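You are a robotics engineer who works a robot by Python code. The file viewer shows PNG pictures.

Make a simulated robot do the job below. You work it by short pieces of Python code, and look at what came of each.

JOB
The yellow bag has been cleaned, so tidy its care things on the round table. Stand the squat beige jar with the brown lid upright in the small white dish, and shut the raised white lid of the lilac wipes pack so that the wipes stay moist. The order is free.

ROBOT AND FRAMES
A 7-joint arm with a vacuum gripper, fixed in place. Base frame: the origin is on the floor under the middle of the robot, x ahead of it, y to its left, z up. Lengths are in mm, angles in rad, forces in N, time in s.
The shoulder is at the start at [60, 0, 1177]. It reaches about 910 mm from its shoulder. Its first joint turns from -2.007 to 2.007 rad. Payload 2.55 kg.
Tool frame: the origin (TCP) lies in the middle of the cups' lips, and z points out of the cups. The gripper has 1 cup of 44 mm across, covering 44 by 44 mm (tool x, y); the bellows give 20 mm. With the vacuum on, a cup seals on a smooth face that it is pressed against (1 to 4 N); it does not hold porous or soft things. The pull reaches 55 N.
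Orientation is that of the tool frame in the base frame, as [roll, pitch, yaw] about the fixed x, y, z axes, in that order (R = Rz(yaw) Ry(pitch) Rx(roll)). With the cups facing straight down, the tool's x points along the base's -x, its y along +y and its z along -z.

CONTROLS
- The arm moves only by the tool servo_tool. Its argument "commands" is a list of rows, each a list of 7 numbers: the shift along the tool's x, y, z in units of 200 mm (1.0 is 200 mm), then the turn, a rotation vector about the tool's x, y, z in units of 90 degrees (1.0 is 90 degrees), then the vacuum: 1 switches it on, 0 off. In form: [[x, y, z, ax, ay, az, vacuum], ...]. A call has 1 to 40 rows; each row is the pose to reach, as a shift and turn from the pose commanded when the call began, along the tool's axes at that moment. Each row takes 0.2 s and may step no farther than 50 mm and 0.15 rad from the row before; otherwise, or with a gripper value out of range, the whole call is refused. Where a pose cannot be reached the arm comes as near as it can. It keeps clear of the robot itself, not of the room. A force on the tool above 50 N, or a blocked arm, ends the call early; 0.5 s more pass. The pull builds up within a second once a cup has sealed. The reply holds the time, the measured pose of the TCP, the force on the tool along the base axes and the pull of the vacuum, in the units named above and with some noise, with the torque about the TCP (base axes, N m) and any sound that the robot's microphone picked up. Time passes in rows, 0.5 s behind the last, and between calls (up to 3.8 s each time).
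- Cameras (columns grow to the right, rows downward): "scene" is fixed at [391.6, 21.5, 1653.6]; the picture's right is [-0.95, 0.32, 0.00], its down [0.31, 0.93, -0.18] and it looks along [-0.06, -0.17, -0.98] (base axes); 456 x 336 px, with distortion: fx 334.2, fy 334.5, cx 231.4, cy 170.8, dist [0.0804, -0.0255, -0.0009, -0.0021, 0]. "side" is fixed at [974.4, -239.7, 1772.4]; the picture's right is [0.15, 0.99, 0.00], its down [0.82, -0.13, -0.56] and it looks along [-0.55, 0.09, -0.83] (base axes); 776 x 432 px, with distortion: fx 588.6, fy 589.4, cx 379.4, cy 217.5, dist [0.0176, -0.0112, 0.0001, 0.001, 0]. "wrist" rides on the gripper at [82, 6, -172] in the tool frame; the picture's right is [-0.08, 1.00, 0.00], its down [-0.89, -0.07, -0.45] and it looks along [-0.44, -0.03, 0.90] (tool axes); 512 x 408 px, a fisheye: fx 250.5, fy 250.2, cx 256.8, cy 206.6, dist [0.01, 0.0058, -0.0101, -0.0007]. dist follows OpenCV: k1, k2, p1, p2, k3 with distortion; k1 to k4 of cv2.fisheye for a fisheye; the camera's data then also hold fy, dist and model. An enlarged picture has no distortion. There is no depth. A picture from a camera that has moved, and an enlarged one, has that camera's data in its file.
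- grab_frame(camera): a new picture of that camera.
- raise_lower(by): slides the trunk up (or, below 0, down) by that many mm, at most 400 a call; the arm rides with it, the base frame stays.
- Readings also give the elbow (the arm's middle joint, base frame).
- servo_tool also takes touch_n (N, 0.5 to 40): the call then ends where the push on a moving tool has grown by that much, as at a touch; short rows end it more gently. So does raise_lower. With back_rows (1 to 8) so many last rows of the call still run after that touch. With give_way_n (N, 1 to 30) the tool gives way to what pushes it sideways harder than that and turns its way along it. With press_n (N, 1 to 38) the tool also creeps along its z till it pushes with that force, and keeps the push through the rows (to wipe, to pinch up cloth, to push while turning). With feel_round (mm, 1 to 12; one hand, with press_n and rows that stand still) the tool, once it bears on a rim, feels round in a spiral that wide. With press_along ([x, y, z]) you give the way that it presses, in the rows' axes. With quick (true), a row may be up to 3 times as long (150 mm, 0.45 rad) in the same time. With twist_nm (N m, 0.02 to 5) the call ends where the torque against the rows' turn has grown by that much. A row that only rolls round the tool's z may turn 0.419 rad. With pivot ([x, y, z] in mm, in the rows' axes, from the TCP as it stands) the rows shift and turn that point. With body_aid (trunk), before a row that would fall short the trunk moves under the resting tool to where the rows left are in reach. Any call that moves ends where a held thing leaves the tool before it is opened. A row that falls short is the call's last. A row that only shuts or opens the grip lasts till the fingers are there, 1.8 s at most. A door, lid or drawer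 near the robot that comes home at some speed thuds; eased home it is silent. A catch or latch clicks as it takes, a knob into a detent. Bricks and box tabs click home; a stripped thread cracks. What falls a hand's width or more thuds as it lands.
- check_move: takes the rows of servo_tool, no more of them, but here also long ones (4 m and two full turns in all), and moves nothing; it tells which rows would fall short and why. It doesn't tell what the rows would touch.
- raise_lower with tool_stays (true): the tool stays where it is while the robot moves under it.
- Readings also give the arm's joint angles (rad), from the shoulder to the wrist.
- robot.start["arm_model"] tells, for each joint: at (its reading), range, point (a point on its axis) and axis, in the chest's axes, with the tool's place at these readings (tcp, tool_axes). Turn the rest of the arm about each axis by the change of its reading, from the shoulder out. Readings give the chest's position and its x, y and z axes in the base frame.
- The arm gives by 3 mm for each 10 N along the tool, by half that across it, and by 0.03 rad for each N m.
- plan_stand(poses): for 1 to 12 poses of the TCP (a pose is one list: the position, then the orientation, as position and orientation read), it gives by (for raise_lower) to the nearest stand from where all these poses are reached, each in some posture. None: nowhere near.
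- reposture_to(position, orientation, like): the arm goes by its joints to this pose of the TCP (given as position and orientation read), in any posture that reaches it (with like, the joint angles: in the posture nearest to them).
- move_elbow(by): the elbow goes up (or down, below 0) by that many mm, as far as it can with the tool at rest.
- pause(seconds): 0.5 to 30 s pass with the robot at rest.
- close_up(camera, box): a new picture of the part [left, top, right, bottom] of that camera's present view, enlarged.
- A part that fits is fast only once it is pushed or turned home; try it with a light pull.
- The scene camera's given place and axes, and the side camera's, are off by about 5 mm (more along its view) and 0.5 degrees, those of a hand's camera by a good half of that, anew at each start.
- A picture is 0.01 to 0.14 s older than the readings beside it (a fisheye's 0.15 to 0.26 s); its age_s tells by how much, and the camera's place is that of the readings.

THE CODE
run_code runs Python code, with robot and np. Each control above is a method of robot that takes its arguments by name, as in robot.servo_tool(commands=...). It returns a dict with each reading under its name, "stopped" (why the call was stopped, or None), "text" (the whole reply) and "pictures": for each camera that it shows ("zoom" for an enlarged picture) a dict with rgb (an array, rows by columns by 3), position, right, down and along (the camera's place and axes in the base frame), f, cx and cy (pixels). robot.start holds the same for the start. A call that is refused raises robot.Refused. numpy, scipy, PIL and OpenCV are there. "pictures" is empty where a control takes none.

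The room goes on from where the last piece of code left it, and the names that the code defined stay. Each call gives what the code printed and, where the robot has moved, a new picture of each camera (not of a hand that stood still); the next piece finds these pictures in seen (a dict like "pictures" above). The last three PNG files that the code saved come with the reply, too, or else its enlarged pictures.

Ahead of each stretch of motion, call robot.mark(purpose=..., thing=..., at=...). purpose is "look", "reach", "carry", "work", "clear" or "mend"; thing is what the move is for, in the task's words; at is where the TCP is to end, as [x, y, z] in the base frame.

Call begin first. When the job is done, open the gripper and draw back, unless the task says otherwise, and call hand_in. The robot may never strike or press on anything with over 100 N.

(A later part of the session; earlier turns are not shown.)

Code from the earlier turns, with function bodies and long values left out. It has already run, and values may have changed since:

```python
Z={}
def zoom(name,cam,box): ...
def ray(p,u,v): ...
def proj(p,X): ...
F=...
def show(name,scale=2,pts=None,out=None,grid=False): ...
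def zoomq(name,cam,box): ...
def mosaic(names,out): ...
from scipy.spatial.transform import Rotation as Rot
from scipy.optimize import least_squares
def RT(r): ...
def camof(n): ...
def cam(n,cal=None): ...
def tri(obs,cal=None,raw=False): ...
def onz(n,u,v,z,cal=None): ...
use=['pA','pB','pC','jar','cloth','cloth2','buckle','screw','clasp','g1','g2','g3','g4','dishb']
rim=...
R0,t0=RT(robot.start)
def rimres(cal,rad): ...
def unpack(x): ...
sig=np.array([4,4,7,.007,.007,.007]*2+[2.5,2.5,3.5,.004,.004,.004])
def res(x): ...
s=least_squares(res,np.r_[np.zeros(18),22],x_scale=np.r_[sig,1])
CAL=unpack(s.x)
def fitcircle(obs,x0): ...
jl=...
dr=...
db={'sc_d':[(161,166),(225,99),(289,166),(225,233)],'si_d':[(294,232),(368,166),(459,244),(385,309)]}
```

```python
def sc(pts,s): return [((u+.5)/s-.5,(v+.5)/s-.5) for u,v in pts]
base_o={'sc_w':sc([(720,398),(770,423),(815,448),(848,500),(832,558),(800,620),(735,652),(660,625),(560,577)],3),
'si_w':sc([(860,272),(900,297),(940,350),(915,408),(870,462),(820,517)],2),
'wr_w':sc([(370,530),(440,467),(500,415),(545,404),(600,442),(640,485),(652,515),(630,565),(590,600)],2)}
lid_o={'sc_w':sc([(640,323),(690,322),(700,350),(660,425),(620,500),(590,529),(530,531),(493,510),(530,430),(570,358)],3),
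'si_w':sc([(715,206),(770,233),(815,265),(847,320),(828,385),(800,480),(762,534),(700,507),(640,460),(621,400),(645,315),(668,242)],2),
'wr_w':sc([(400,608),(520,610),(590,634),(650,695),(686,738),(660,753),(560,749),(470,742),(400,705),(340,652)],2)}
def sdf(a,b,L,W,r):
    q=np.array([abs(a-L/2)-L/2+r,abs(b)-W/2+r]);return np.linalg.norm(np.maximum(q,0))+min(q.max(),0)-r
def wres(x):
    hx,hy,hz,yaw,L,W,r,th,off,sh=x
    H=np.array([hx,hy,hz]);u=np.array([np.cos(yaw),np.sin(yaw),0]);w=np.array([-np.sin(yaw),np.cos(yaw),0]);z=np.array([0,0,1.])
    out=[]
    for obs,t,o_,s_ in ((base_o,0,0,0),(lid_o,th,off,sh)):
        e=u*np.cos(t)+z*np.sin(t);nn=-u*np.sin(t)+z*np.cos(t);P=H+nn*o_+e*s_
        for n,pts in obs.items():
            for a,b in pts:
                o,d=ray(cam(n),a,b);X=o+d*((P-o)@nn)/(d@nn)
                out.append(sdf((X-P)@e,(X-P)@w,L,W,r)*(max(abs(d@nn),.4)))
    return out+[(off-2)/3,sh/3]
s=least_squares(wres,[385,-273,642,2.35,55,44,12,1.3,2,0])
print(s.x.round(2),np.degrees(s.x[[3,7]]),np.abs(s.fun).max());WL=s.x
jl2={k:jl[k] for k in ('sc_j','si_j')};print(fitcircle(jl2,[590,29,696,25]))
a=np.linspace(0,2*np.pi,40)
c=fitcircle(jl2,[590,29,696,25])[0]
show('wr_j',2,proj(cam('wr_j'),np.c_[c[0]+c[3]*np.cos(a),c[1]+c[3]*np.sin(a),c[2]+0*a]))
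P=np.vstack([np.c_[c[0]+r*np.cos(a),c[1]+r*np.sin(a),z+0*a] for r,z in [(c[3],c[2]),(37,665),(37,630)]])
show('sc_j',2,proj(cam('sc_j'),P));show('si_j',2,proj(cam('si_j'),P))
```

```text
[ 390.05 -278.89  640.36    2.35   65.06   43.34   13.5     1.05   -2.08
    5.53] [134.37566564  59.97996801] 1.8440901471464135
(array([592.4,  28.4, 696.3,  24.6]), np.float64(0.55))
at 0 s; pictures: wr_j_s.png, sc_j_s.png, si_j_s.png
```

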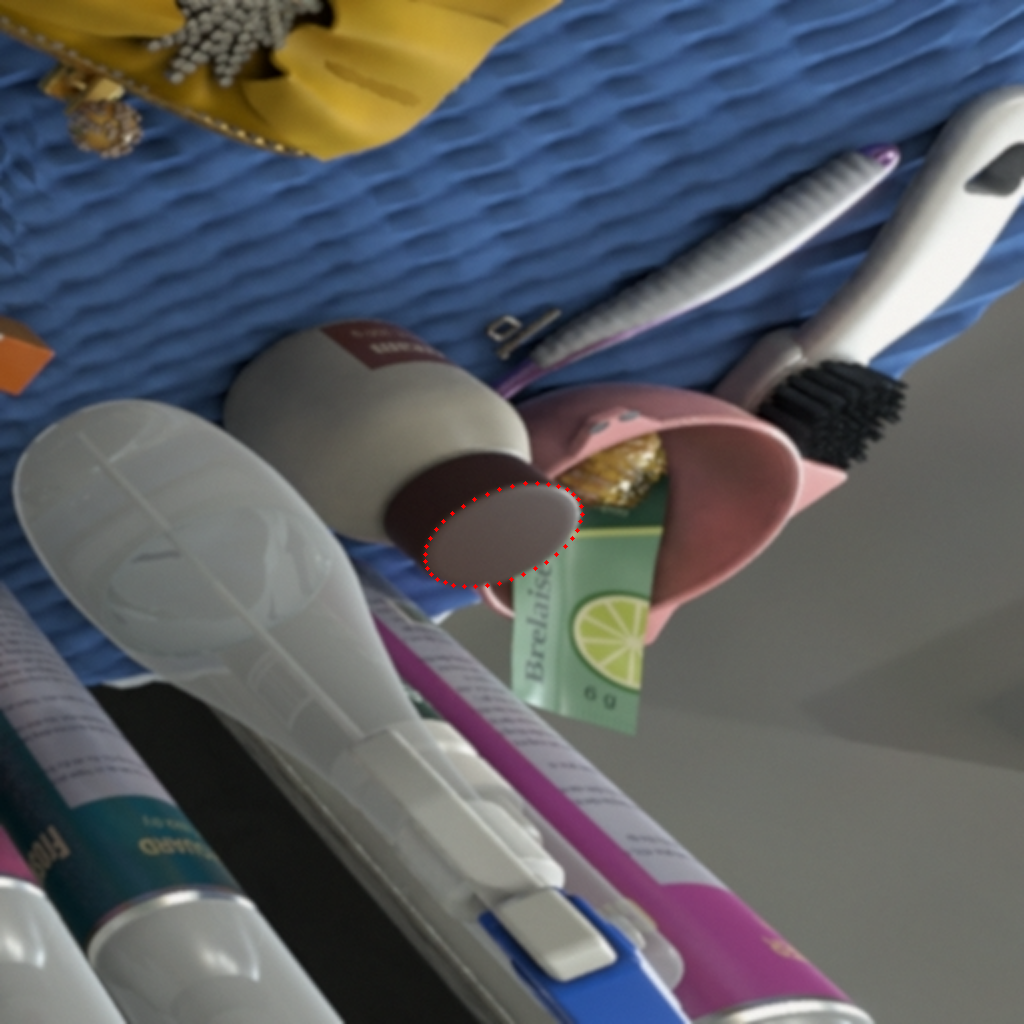

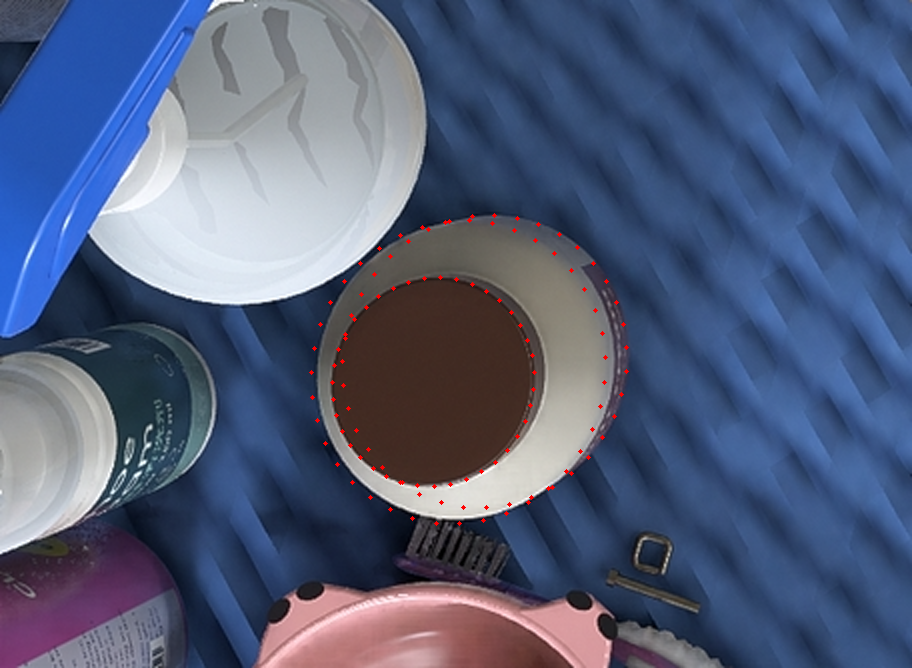

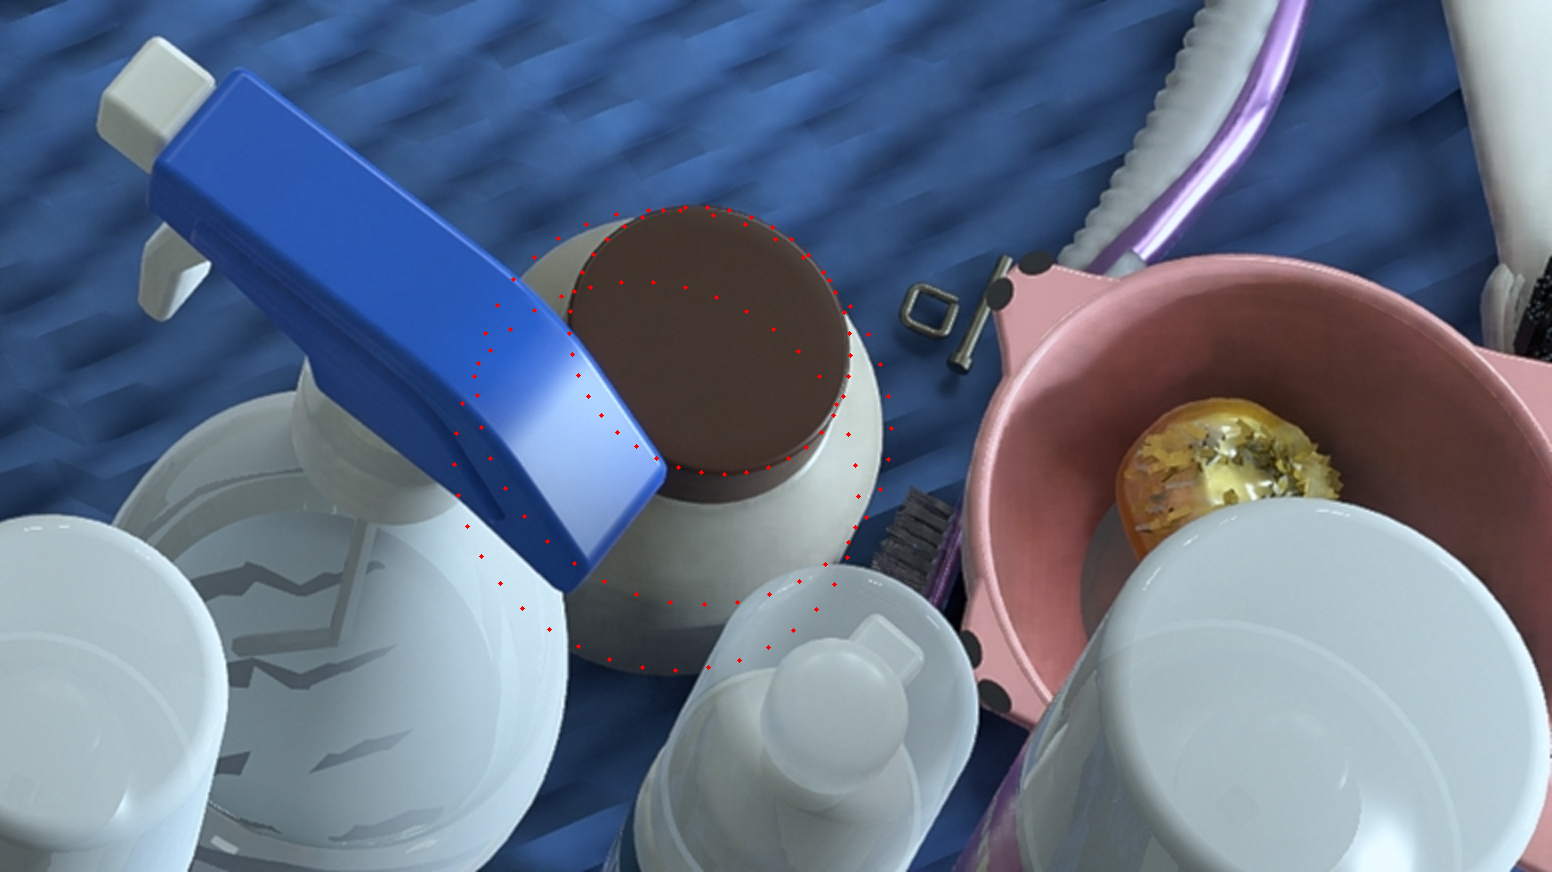

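```python
def outline(x,t=None,off=None,sh=None):
    hx,hy,hz,yaw,L,W,r,th,off_,sh_=x
    t=th if t is None else t; off=off_ if off is None else off; sh=sh_ if sh is None else sh
    H=np.array([hx,hy,hz]);u=np.array([np.cos(yaw),np.sin(yaw),0]);w=np.array([-np.sin(yaw),np.cos(yaw),0]);z=np.array([0,0,1.])
    e=u*np.cos(t)+z*np.sin(t);nn=-u*np.sin(t)+z*np.cos(t);P=H+nn*off+e*sh
    pts=[]
    for k,(ca,cb) in enumerate([(L-r,W/2-r),(r,W/2-r),(r,-W/2+r),(L-r,-W/2+r)]):
        for a in np.linspace(0,np.pi/2,7)+k*np.pi/2: pts.append(P+e*(ca+r*np.cos(a))+w*(cb+r*np.sin(a)))
    return np.array(pts)
print(np.round(wres(WL),1))
for n,s_ in (('sc_w',3),('si_w',2),('wr_w',2)):
    show(n,s_,proj(cam(n),np.vstack([outline(WL),outline(WL,0,0,0)])))
```

```text
[-0.  -0.1 -0.5 -0.3  0.2  0.4 -0.2  0.2  0.4  0.2  0.5 -0.3 -0.1  0.2
 -0.1  0.   0.2  0.4  0.1 -0.8 -0.8 -0.2  0.3  0.4 -0.1 -0.3 -0.3 -0.9
  0.   0.3  0.2  0.  -0.3  0.2  0.4  0.8  0.6  0.2 -0.9 -0.3  0.2  0.3
  0.1 -0.1  0.1  0.1  0.1 -0.1  0.3 -0.4 -0.2 -0.4 -0.2 -0.1 -0.5 -0.1
 -1.4  1.8]
at 0 s; pictures: sc_w_s.png, si_w_s.png, wr_w_s.png
```

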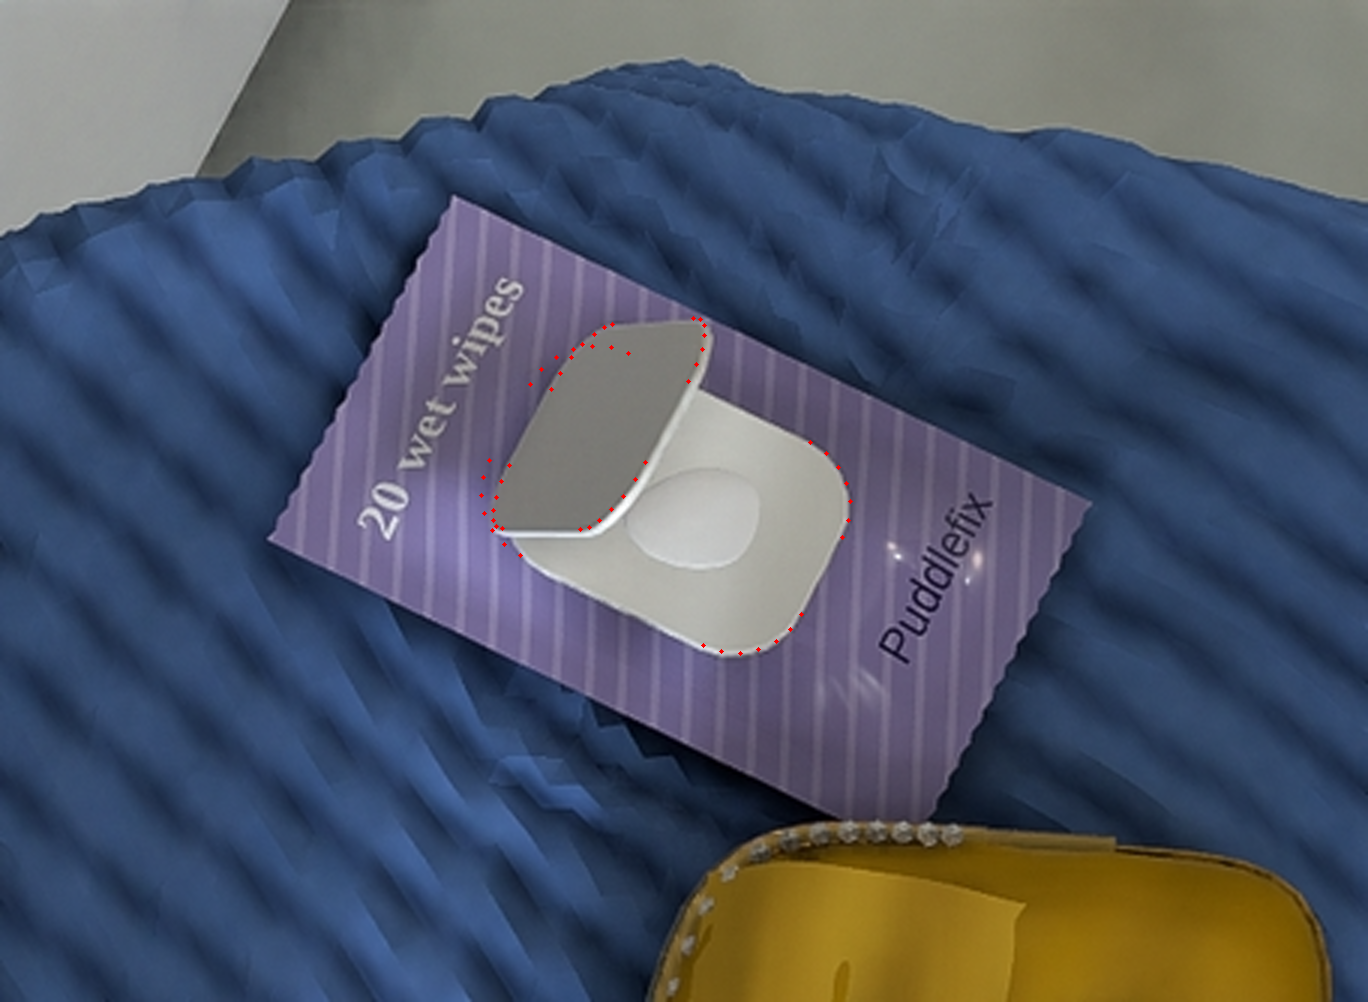

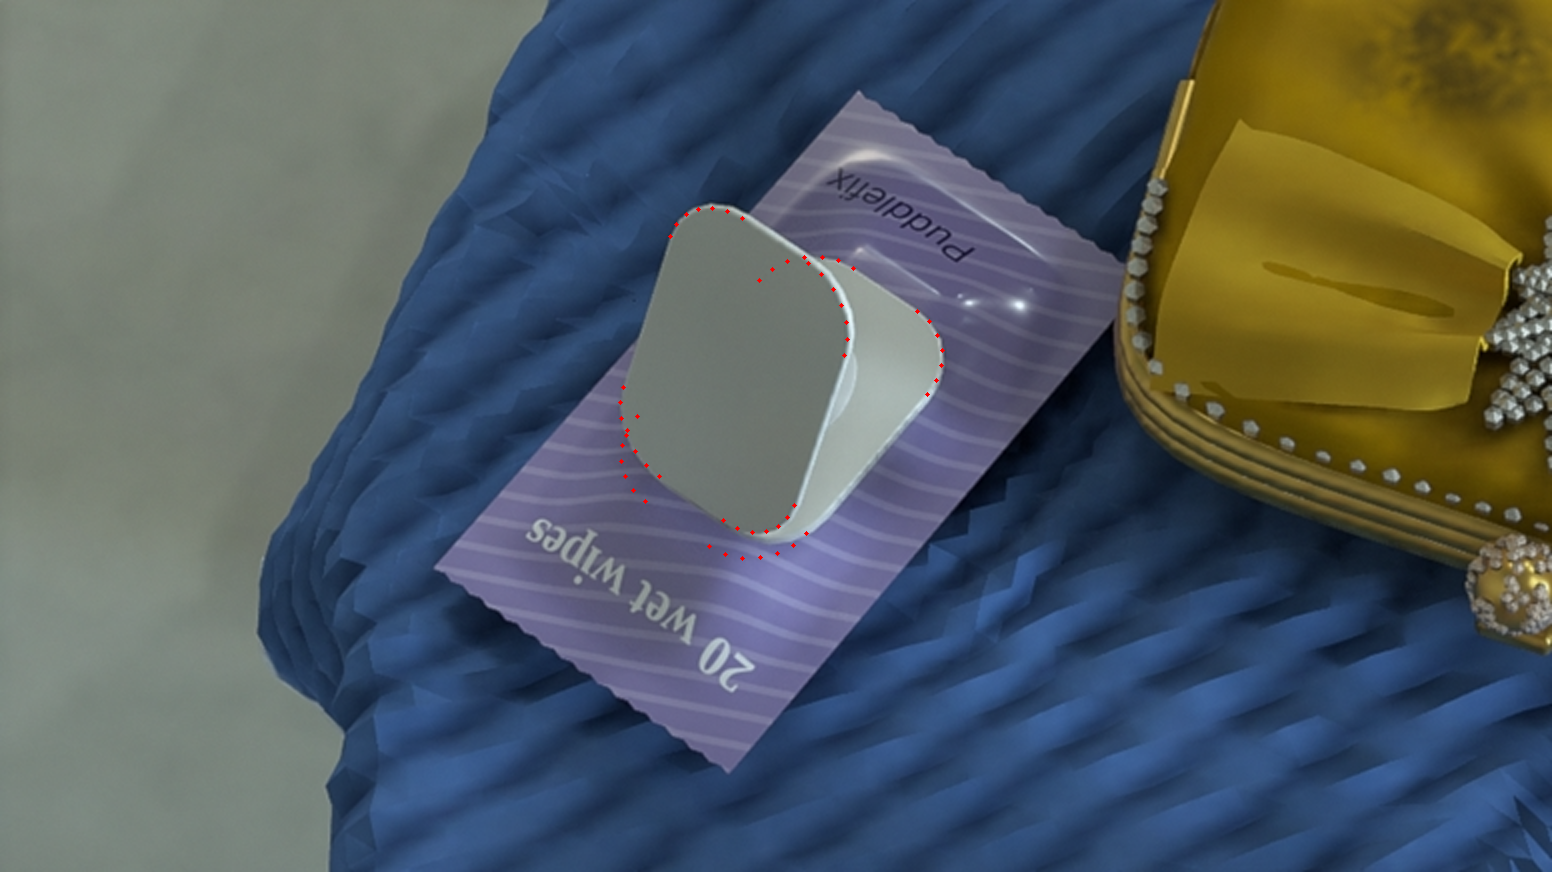

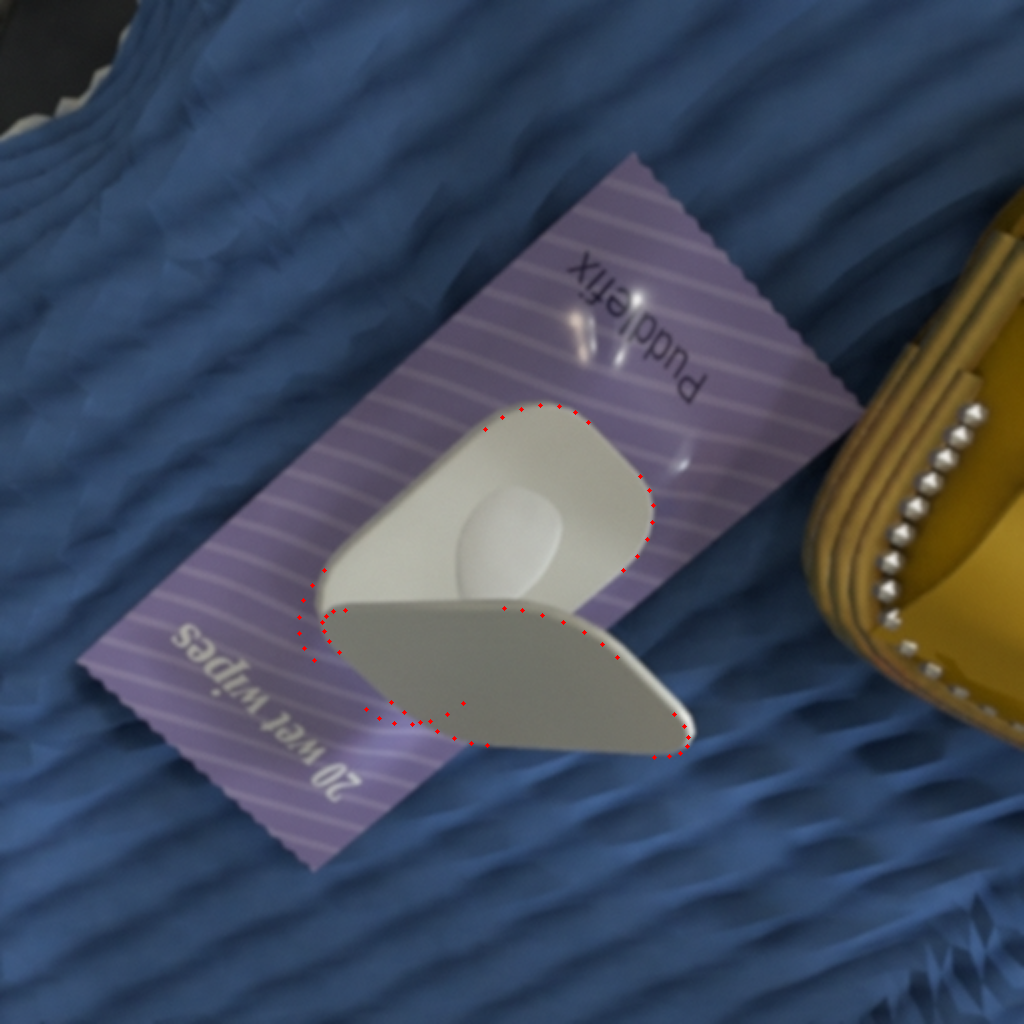

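```python
H=np.array([387.1,-275.9,642.]);yaw=np.radians(134.6);U=np.array([np.cos(yaw),np.sin(yaw),0]);EZ=np.array([0,0,1.])
JAR=np.array([592.4,28.4,696.3]);DISH=np.array([338.4,156.2,626.8])
Rd=Rot.from_euler('xyz',[np.pi,0,np.pi]).as_matrix()
cmd={'p':t0.copy(),'R':Rd.copy()}
def rows_for(ps,vac,Rs=None):
    out=[]
    for i,p in enumerate(ps):
        d=cmd['R'].T@(np.array(p)-cmd['p'])/200
        rv=np.zeros(3) if Rs is None else Rot.from_matrix(cmd['R'].T@Rs[i]).as_rotvec()/(np.pi/2)
        out.append([float(x) for x in (*d,*rv)]+[int(vac[i]) if np.ndim(vac) else int(vac)])
    return out
def go(ps,vac,Rs=None,**kw):
    r=robot.servo_tool(commands=rows_for(ps,vac,Rs),**kw)
    cmd['p']=np.array(r['position'],float) if (r['stopped'] or 'press_n' in kw) else np.array(ps[-1],float)
    if Rs is not None: cmd['R']=Rs[-1]
    print(r['text']);return r
def bez(ctrl,n=400):
    from math import comb
    c=np.array(ctrl,float);k=len(c)-1;t=np.linspace(0,1,n)[:,None]
    return sum(comb(k,i)*t**i*(1-t)**(k-i)*c[i] for i in range(k+1))
def timed(curve,vmax=44,acc=14):
    s=np.r_[0,np.cumsum(np.linalg.norm(np.diff(curve,axis=0),axis=1))];L=s[-1];n=1
    while True:
        v=np.array([min(vmax,acc*(i+.6),acc*(n-i-.4)) for i in range(n)])
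        if v.sum()>=L: break
        n+=1
    q=np.cumsum(v)*L/v.sum()
    return np.stack([np.interp(q,s,curve[:,j]) for j in range(3)],1)
def arcpt(deg,rho):
    t=np.radians(deg);return H+U*(rho*np.cos(t)-22-1.5*np.sin(t))+EZ*(rho*np.sin(t)+1.5*np.cos(t))
PRE=arcpt(80,57)+EZ*2
print(PRE,arcpt(60,57),arcpt(0,64))
# gripper geometry relative to TCP
for u,v in [(228,199),(337,186),(197,72),(308,60)]:
    print('box',[ (onz('si_t',u,v,z)-t0).round(0) for z in (998,1040)])
print('body',[(onz('sc_t',282,25,z)-t0).round(0) for z in (990,1000,1010)])
print('hose',tri([('si_t',160,75),('wrist0',228,272)]),tri([('si_t',165,50),('wrist0',168,365)]))
for u,v in [(120,35),(260,140),(332,235)]: print('head edge',(onz('si_j',u,v,832 if u<300 else 810)-JAR).round(0))
route=[PRE,arcpt(0,64),arcpt(0,64)+EZ*100,[480,20,770],JAR+EZ*30,JAR-EZ*10,JAR+EZ*70,DISH+EZ*140,DISH+EZ*70,DISH+EZ*220]
print(robot.check_move(commands=rows_for(route,0))['text'])
print('bag top',tri([('sc_b',352,92),('si_b',256,6)]),tri([('sc_b',324,87),('si_b',236,55)]))
```

```text
[ 396.63472273 -285.56879072  700.39451419] [ 383.44812873 -272.19677967  692.11344802] [ 357.60957177 -245.99490607  643.5       ]
box [array([ 46., -15., 130.]), array([ 82.,  -3., 172.])]
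box [array([ 46.,  15., 130.]), array([ 82.,  26., 172.])]
box [array([ -3., -25., 130.]), array([ 36., -12., 172.])]
box [array([ -2.,   7., 130.]), array([ 36.,  18., 172.])]
body [array([-24.,   7., 122.]), array([-22.,  14., 132.]), array([-20.,  21., 142.])]
hose (array([ 249.2, -475.3,  976.7]), [15.6, 15.6]) (array([ 262.7, -480.9, 1004.3]), [1.0, 1.0])
head edge [ -7. -95. 136.]
head edge [ 34. -60. 136.]
head edge [ 60. -41. 114.]
every row is in reach
bag top (array([397.4, -96.3, 657.5]), [0.3, 0.3]) (array([ 436.5, -118.8,  655.3]), [0.8, 0.8])
at 0 s; pictures: scene, wrist, side
```

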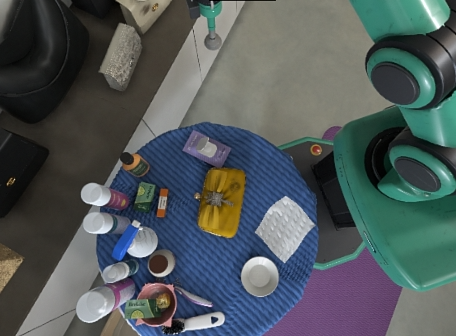

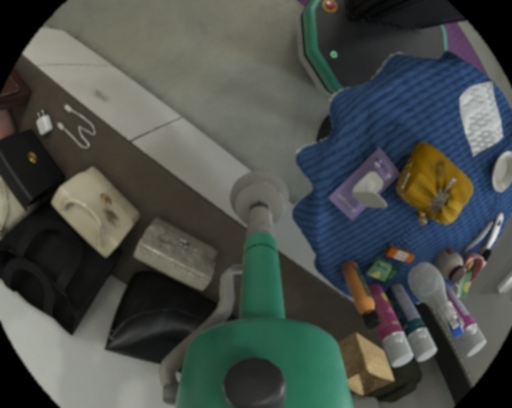

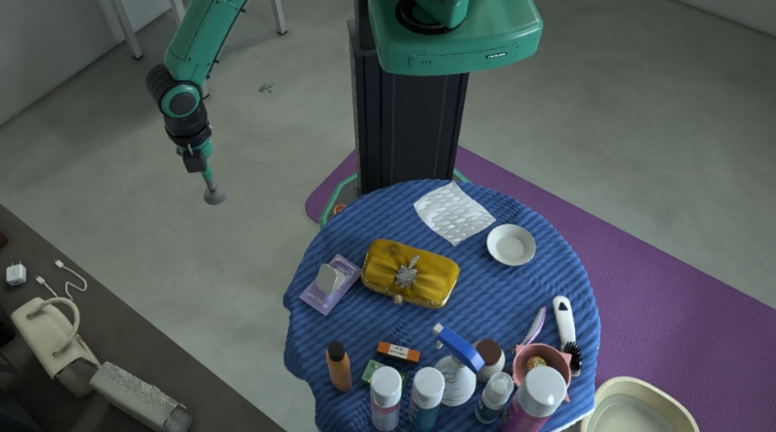

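```python
robot.mark(purpose='reach',thing='raised white lid of the lilac wipes pack',at=PRE.round(0).tolist())
ps=timed(bez([cmd['p'],PRE-U*25+EZ*45+np.array([-25,-25,0]),PRE]))
print(ps.round(0))
r=go(ps,0)
def zoomat(name,c,X,half):
    Z[c+'_now']=robot.grab_frame(camera=c)['pictures'][c]
    u,v=proj(cam(c+'_now'),X)[0];hw,hh={'scene':(half*1.36,half),'side':(half*1.8,half),'wrist':(half,half)}[c]
    Hh,Ww=Z[c+'_now']['rgb'].shape[:2]
    return zoomq(name,c,[int(max(0,u-hw)),int(max(0,v-hh)),int(min(Ww,u+hw)),int(min(Hh,v+hh))])
zoomat('wr_w2','wrist',H+U*25+EZ*20,80)
show('wr_w2',2,proj(cam('wr_w2'),np.vstack([outline(WL),outline(WL,0,0,0)]+[tri(F[k])[0] for k in ('pA','pB','pC')])))
```

```text
[[ 273. -445.  863.]
 [ 284. -434.  852.]
 [ 302. -416.  834.]
 [ 322. -393.  811.]
 [ 342. -371.  788.]
 [ 361. -347.  764.]
 [ 379. -324.  740.]
 [ 390. -303.  719.]
 [ 395. -291.  706.]
 [ 397. -286.  700.]]
time: 3.1
position: [397.6, -286.3, 702.2]
orientation: [3.139, -0.002, 3.14]
contact_force: [0.1, 0.5, 0.1]
torque: [0.02, 0.0, 0.03]
pull: 0.0
joint angles: [0.703, 1.065, 0.244, 1.475, 0.0, 0.358, -0.705]
elbow: [286.8, -190.5, 1257.5]
joints allow a turn about the tool's z of: [3.665, -2.269]
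trunk travel left (down, up): [-729.0, 261.0]
chest position: [1.2, -0.7, 1177.3]
chest axes: [[1.0, 0.0, -0.0009], [0.0, 1.0, 0.0003], [0.0009, -0.0003, 1.0]]
at 3 s; pictures: scene, wrist, side, wr_w2.png, wr_w2_s.png
```

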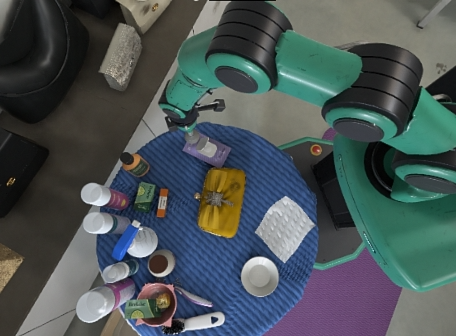

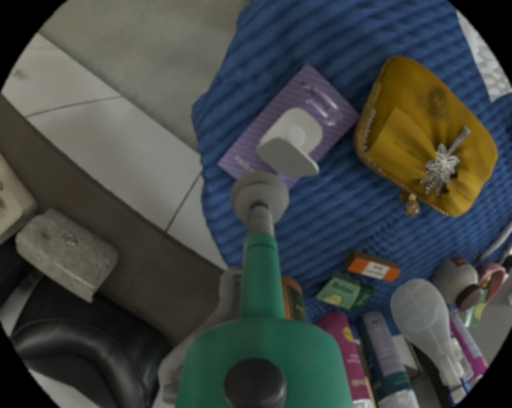

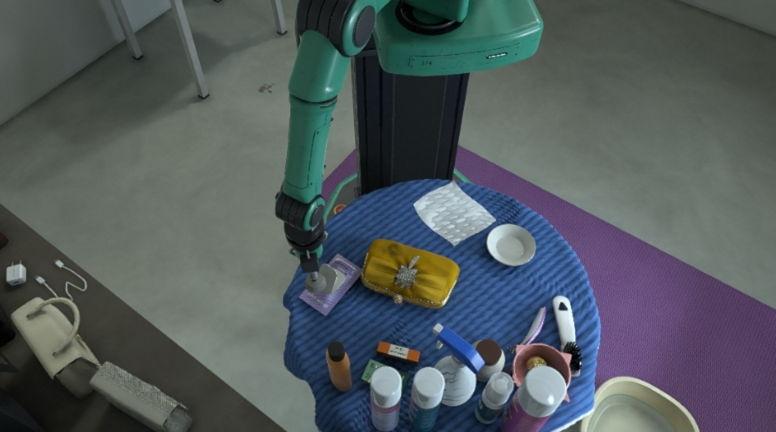

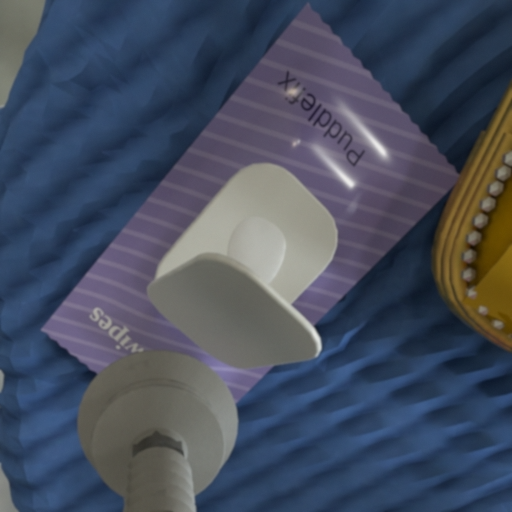

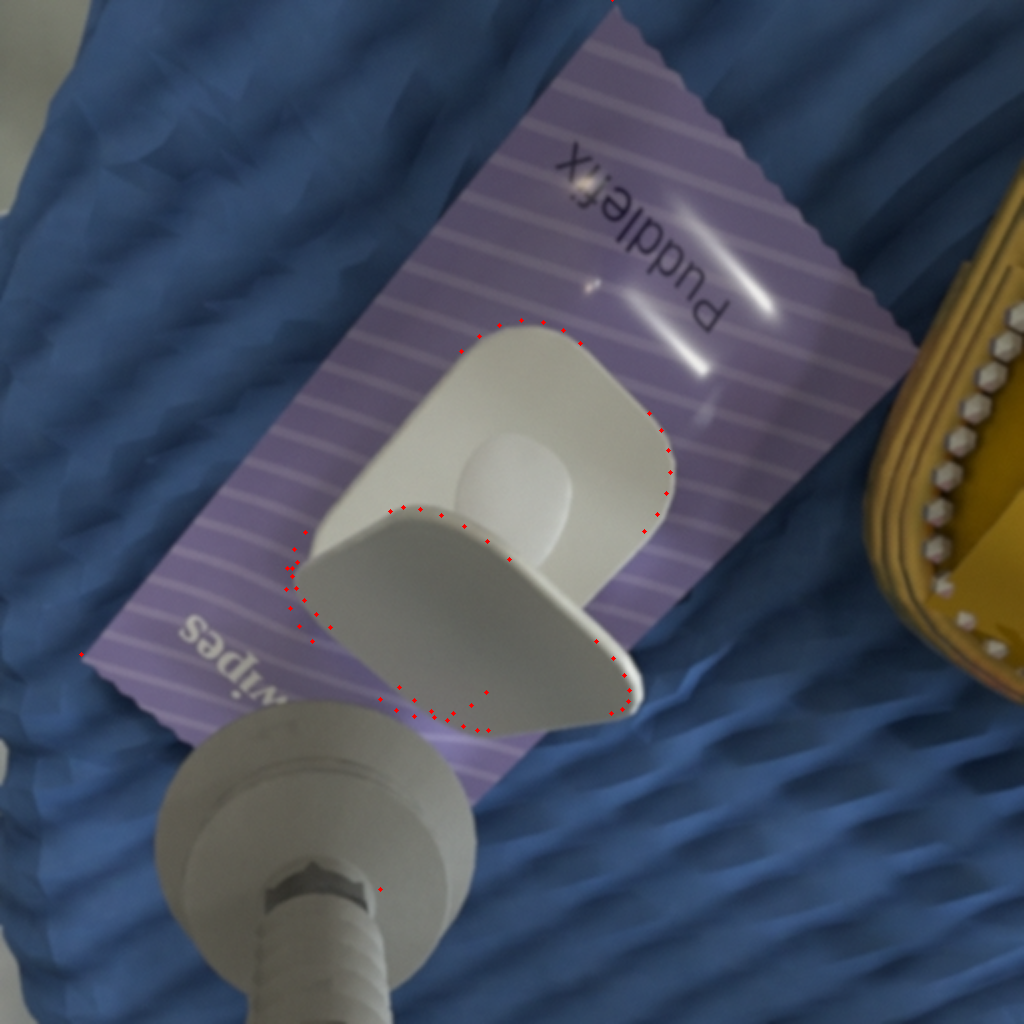

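```python
END=arcpt(0,65)
robot.mark(purpose='work',thing='raised white lid of the lilac wipes pack',at=END.round(0).tolist())
degs=np.linspace(75.5,8,17)
ps=[arcpt(d,np.interp(d,[5,35,80],[65,58,57])) for d in degs]
ps+=[END+EZ*z for z in [5.5,3,1,-0.5,-2,-3.5,-5,-6.5,-8,-9.5,-11,-12.5,-14,-15.5,-17]]
r=go(ps,0,touch_n=10);print(r['stopped'])
zoomat('wr_w3','wrist',H+U*30,70);zoomat('si_w3','side',H+U*30,36);zoomat('sc_w3','scene',H+U*30,28);
```

```text
time: 9.9
position: [356.9, -244.9, 628.7]
orientation: [3.141, 0.0, 3.14]
contact_force: [0.0, 1.2, 5.0]
torque: [-0.02, -0.01, 0.0]
pull: 0.0
joint angles: [0.691, 1.173, 0.342, 1.478, 0.002, 0.147, -0.693]
elbow: [292.8, -192.6, 1211.5]
joints allow a turn about the tool's z of: [3.665, -2.269]
trunk travel left (down, up): [-729.0, 261.0]
chest position: [0.8, -0.3, 1177.4]
chest axes: [[1.0, 0.0, -0.0005], [0.0, 1.0, 0.0], [0.0005, 0.0, 1.0]]
heard: click
None
at 10 s; pictures: scene, wrist, side, wr_w3.png, si_w3.png, sc_w3.png
```

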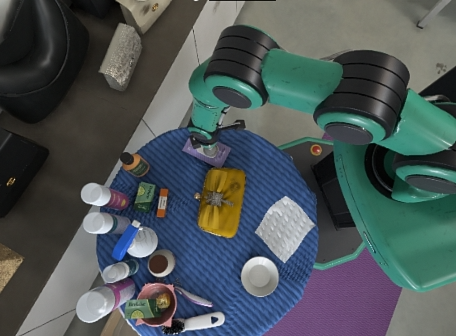

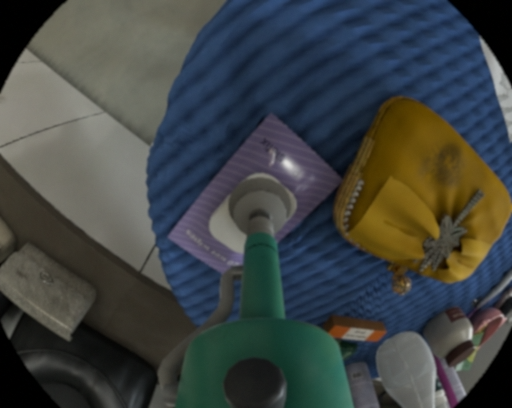

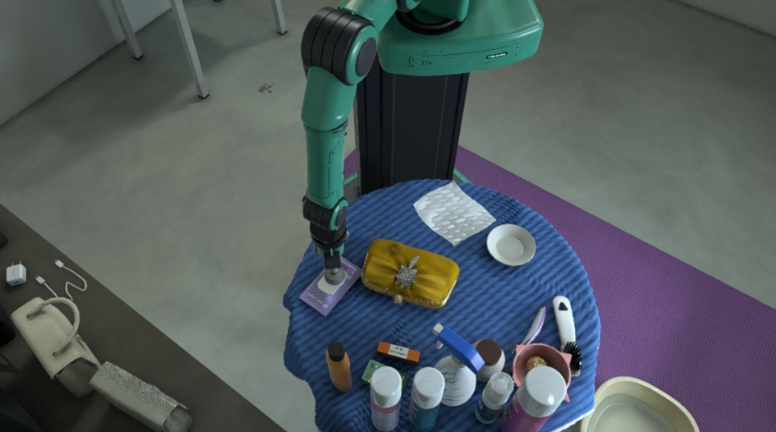

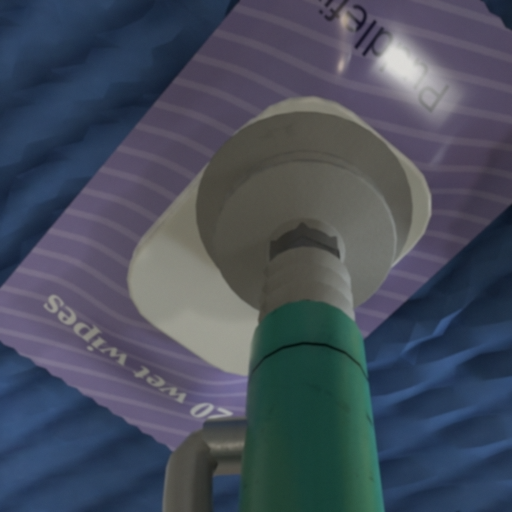

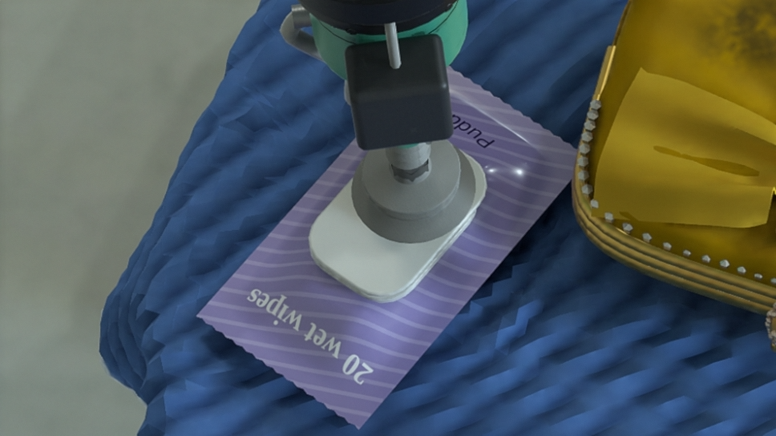

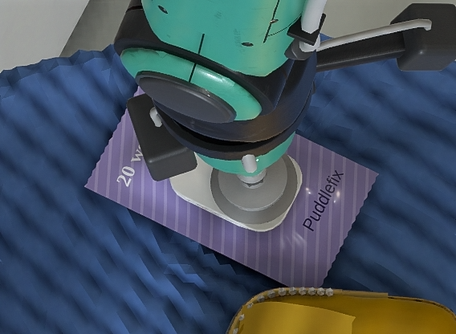

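```python
p0=cmd['p'].copy();p1=p0+EZ*28;AB=JAR+EZ*22
curve=np.vstack([bez([p0,p1],30)[:-1],bez([p1,p1+EZ*95,[390,-60,760],[500,40,760],AB])])
obs=np.array([[580,-85],[585,-67],[626,-32],[652,-12]])
print([np.linalg.norm(curve[:,:2]-o,axis=1).min().round() for o in obs])
ps=timed(curve);print(ps.round(0))
robot.mark(purpose='reach',thing='squat beige jar with the brown lid',at=AB.round(0).tolist())
r=go(ps,0)
zoomat('si_w4','side',H+U*30,36)
zoomat('wr_j2','wrist',JAR-EZ*10,70)
a=np.linspace(0,2*np.pi,40)
def circ(c,r): return np.c_[c[0]+r*np.cos(a),c[1]+r*np.sin(a),c[2]+0*a]
show('wr_j2',2,proj(cam('wr_j2'),circ(JAR,24.6)),out='wr_j2.png')
zoomat('si_j2','side',JAR+EZ*80,60);
```

```text
[np.float64(114.0), np.float64(96.0), np.float64(69.0), np.float64(72.0)]
[[ 357. -245.  634.]
 [ 357. -245.  656.]
 [ 359. -235.  688.]
 [ 367. -204.  715.]
 [ 380. -168.  732.]
 [ 396. -131.  742.]
 [ 416.  -94.  747.]
 [ 439.  -59.  750.]
 [ 466.  -28.  750.]
 [ 497.   -0.  746.]
 [ 533.   20.  739.]
 [ 565.   28.  729.]
 [ 585.   29.  721.]
 [ 592.   28.  718.]]
time: 13.1
position: [592.8, 29.7, 717.8]
orientation: [3.141, -0.001, 3.14]
contact_force: [0.4, -0.6, 0.2]
torque: [0.02, 0.03, -0.03]
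pull: 0.1
joint angles: [-0.054, 1.257, 0.126, 1.096, 0.002, 0.665, 0.052]
elbow: [368.5, 16.6, 1216.2]
joints allow a turn about the tool's z of: [2.967, -2.967]
trunk travel left (down, up): [-729.0, 261.0]
chest position: [2.1, 1.5, 1176.0]
chest axes: [[1.0, 0.0, -0.0016], [0.0, 1.0, -0.0012], [0.0016, 0.0012, 1.0]]
at 13 s; pictures: scene, wrist, side, si_w4.png, wr_j2.png, si_j2.png
```

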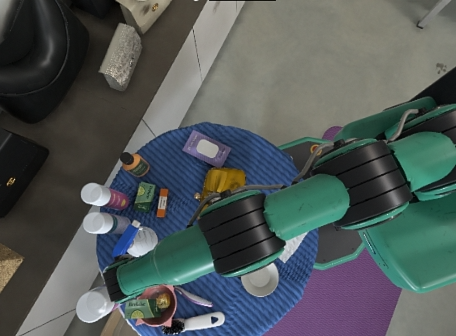

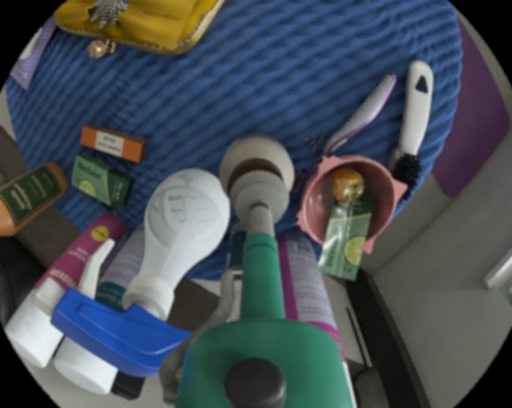

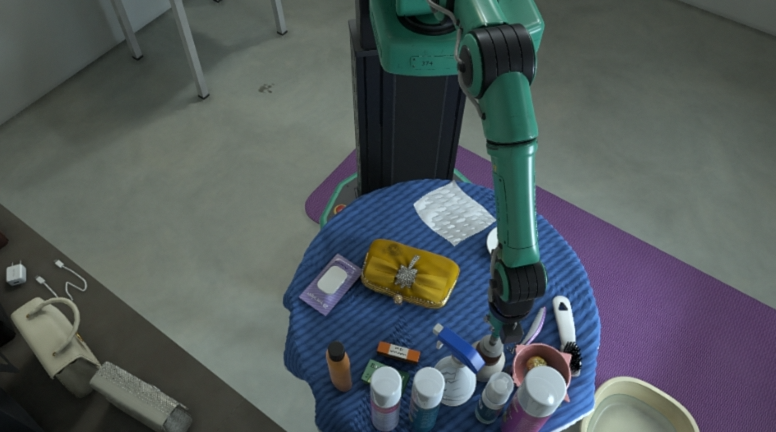

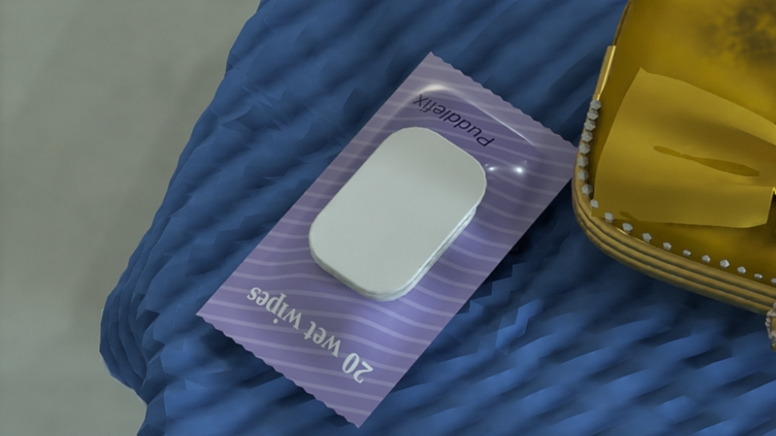

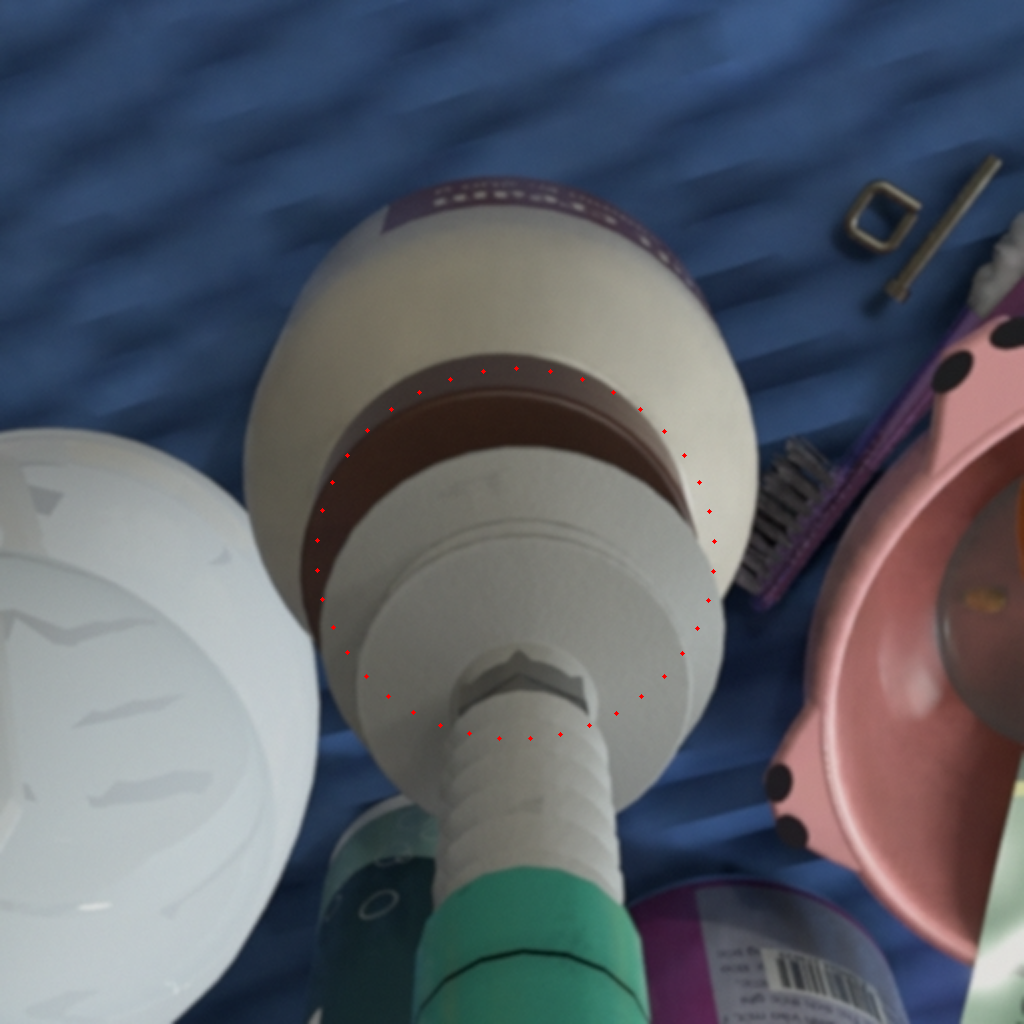

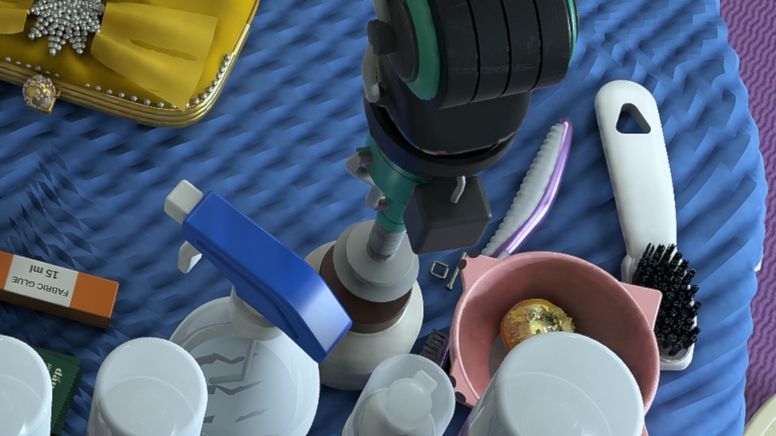

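```python
rA=r
g=robot.grab_frame(camera='wrist');print(g['text'],g['pictures']['wrist']['position'],Z['wr_j2']['position'])
zoomat('si_j3','side',JAR+EZ*10,36)
show('si_j3',2,proj(cam('si_j3'),circ(np.array(rA['position']),22.4)),out='si_j3.png')
zoomat('wr_o2','wrist',np.array([545,-137,636.]),45)
wl=sc([(302,585),(318,510),(360,447),(430,403),(500,390),(570,401),(640,448),(685,512)],2)
for z in (694,696.3,699,702):
    P=np.array([onz('wr_j2',u,v,z)[:2] for u,v in wl])
    s=least_squares(lambda x:np.linalg.norm(P-x[:2],axis=1)-x[2],[592,28,24]);print(z,s.x.round(1),np.abs(s.fun).max().round(2))
cl=sc([(320,630),(345,537),(420,469),(522,445),(620,467),(695,533),(725,625),(705,708),(345,718)],2)
P=np.array([onz('wr_j2',u,v,rA['position'][2])[:2] for u,v in cl])
s=least_squares(lambda x:np.linalg.norm(P-x[:2],axis=1)-x[2],[592,28,24]);print('cup',s.x.round(1),np.abs(s.fun).max().round(2))
print(fitcircle({**jl2,'wr_j2':wl},[590,29,696,25]))
```

```text
taken [511.6  36.7 891. ] [511.6  36.7 891. ]
694 [595.8  26.2  24.7] 0.27
696.3 [594.9  26.3  24.5] 0.26
699 [593.7  26.4  24.1] 0.26
702 [592.5  26.5  23.7] 0.25
cup [592.9  29.   22.8] 0.15
(array([593. ,  27.6, 699.1,  24.3]), np.float64(1.92))
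at 13 s; pictures: si_j3.png, wr_o2.png
```

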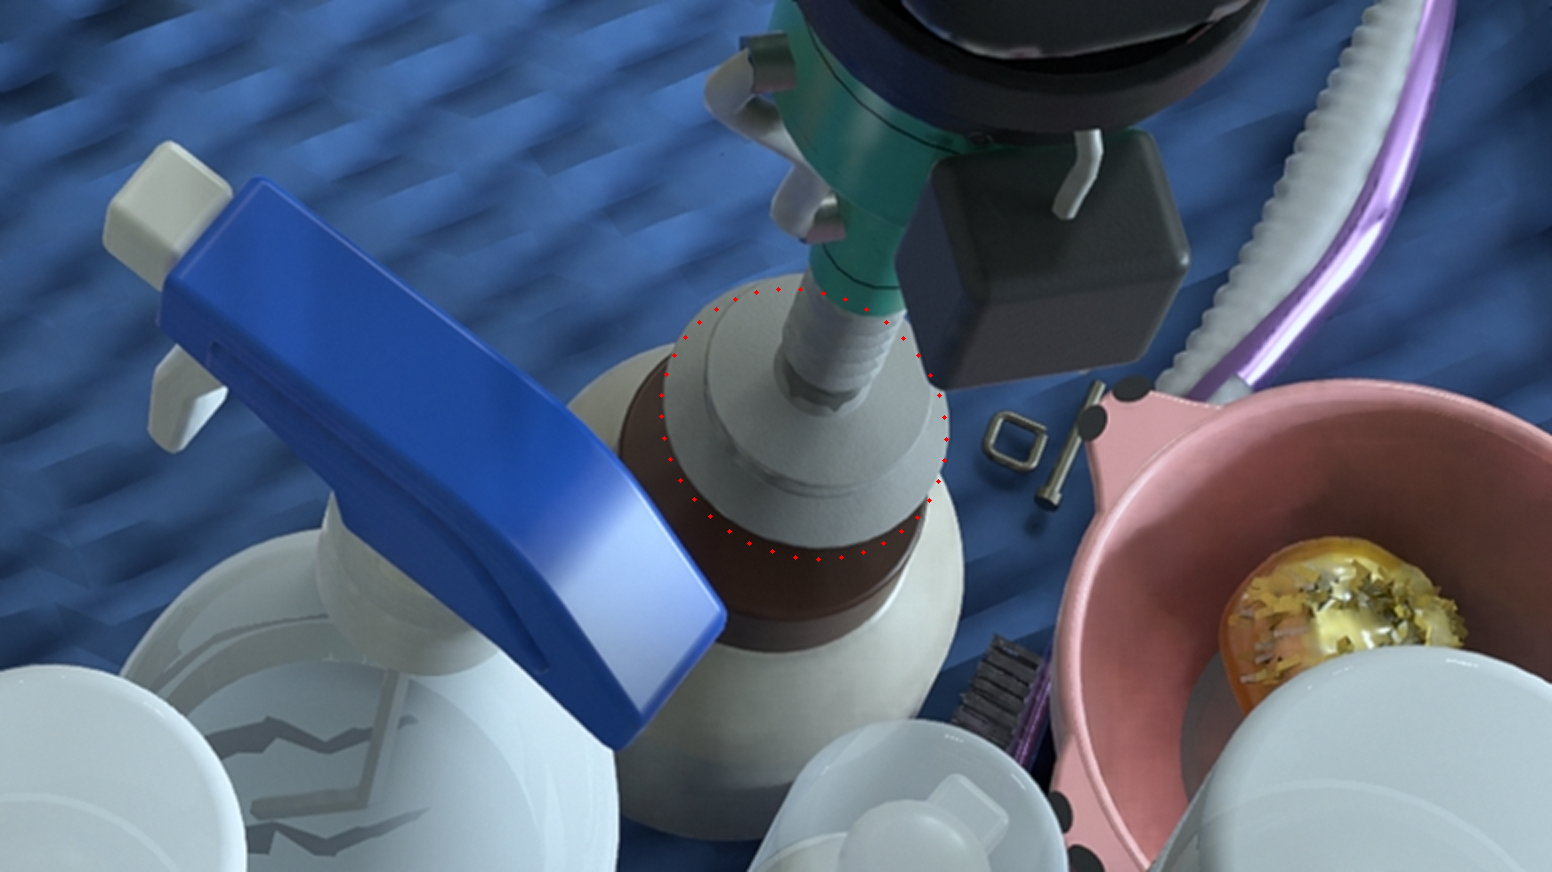

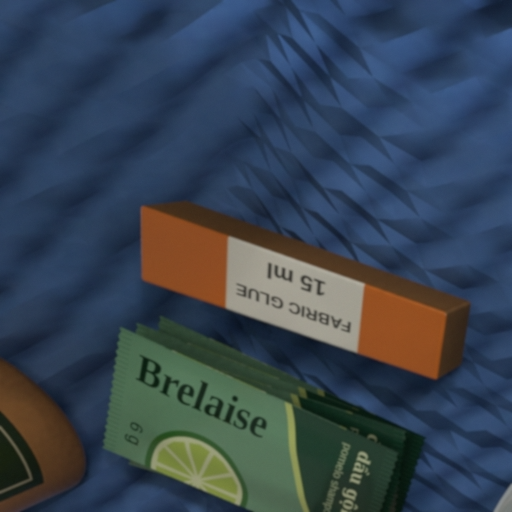

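```python
JAR=np.array([594.5,26.6,696.3])
robot.mark(purpose='reach',thing='squat beige jar with the brown lid',at=(JAR-EZ*9).round(0).tolist())
zs=[17,10,4,0,-3,-6,-8,-9]
r=go([JAR+EZ*z for z in zs],[0,0,0,1,1,1,1,1],touch_n=8);rG=r;print(r['stopped'])
zoomat('wr_j4','wrist',JAR-EZ*10,70);zoomat('si_j4','side',JAR+EZ*10,36);
```

```text
time: 15.2
position: [594.3, 27.8, 697.3]
orientation: [-3.14, 0.002, 3.139]
contact_force: [0.4, -0.3, 2.7]
torque: [0.07, 0.03, -0.03]
pull: 55.1
joint angles: [-0.049, 1.344, 0.113, 1.012, 0.003, 0.672, 0.047]
elbow: [372.9, 16.0, 1192.0]
joints allow a turn about the tool's z of: [2.967, -2.967]
trunk travel left (down, up): [-729.0, 261.0]
chest position: [-1.8, 2.1, 1177.0]
chest axes: [[1.0, 0.0, 0.002], [0.0, 1.0, -0.0013], [-0.002, 0.0013, 1.0]]
stopped in row 8: the force on the tool changed by as much as was asked; the commanded pose now lies on the row's line, as far along as the tool got
stopped in row 8: the force on the tool changed by as much as was asked; the commanded pose now lies on the row's line, as far along as the tool got
at 15 s; pictures: scene, wrist, side, wr_j4.png, si_j4.png
```

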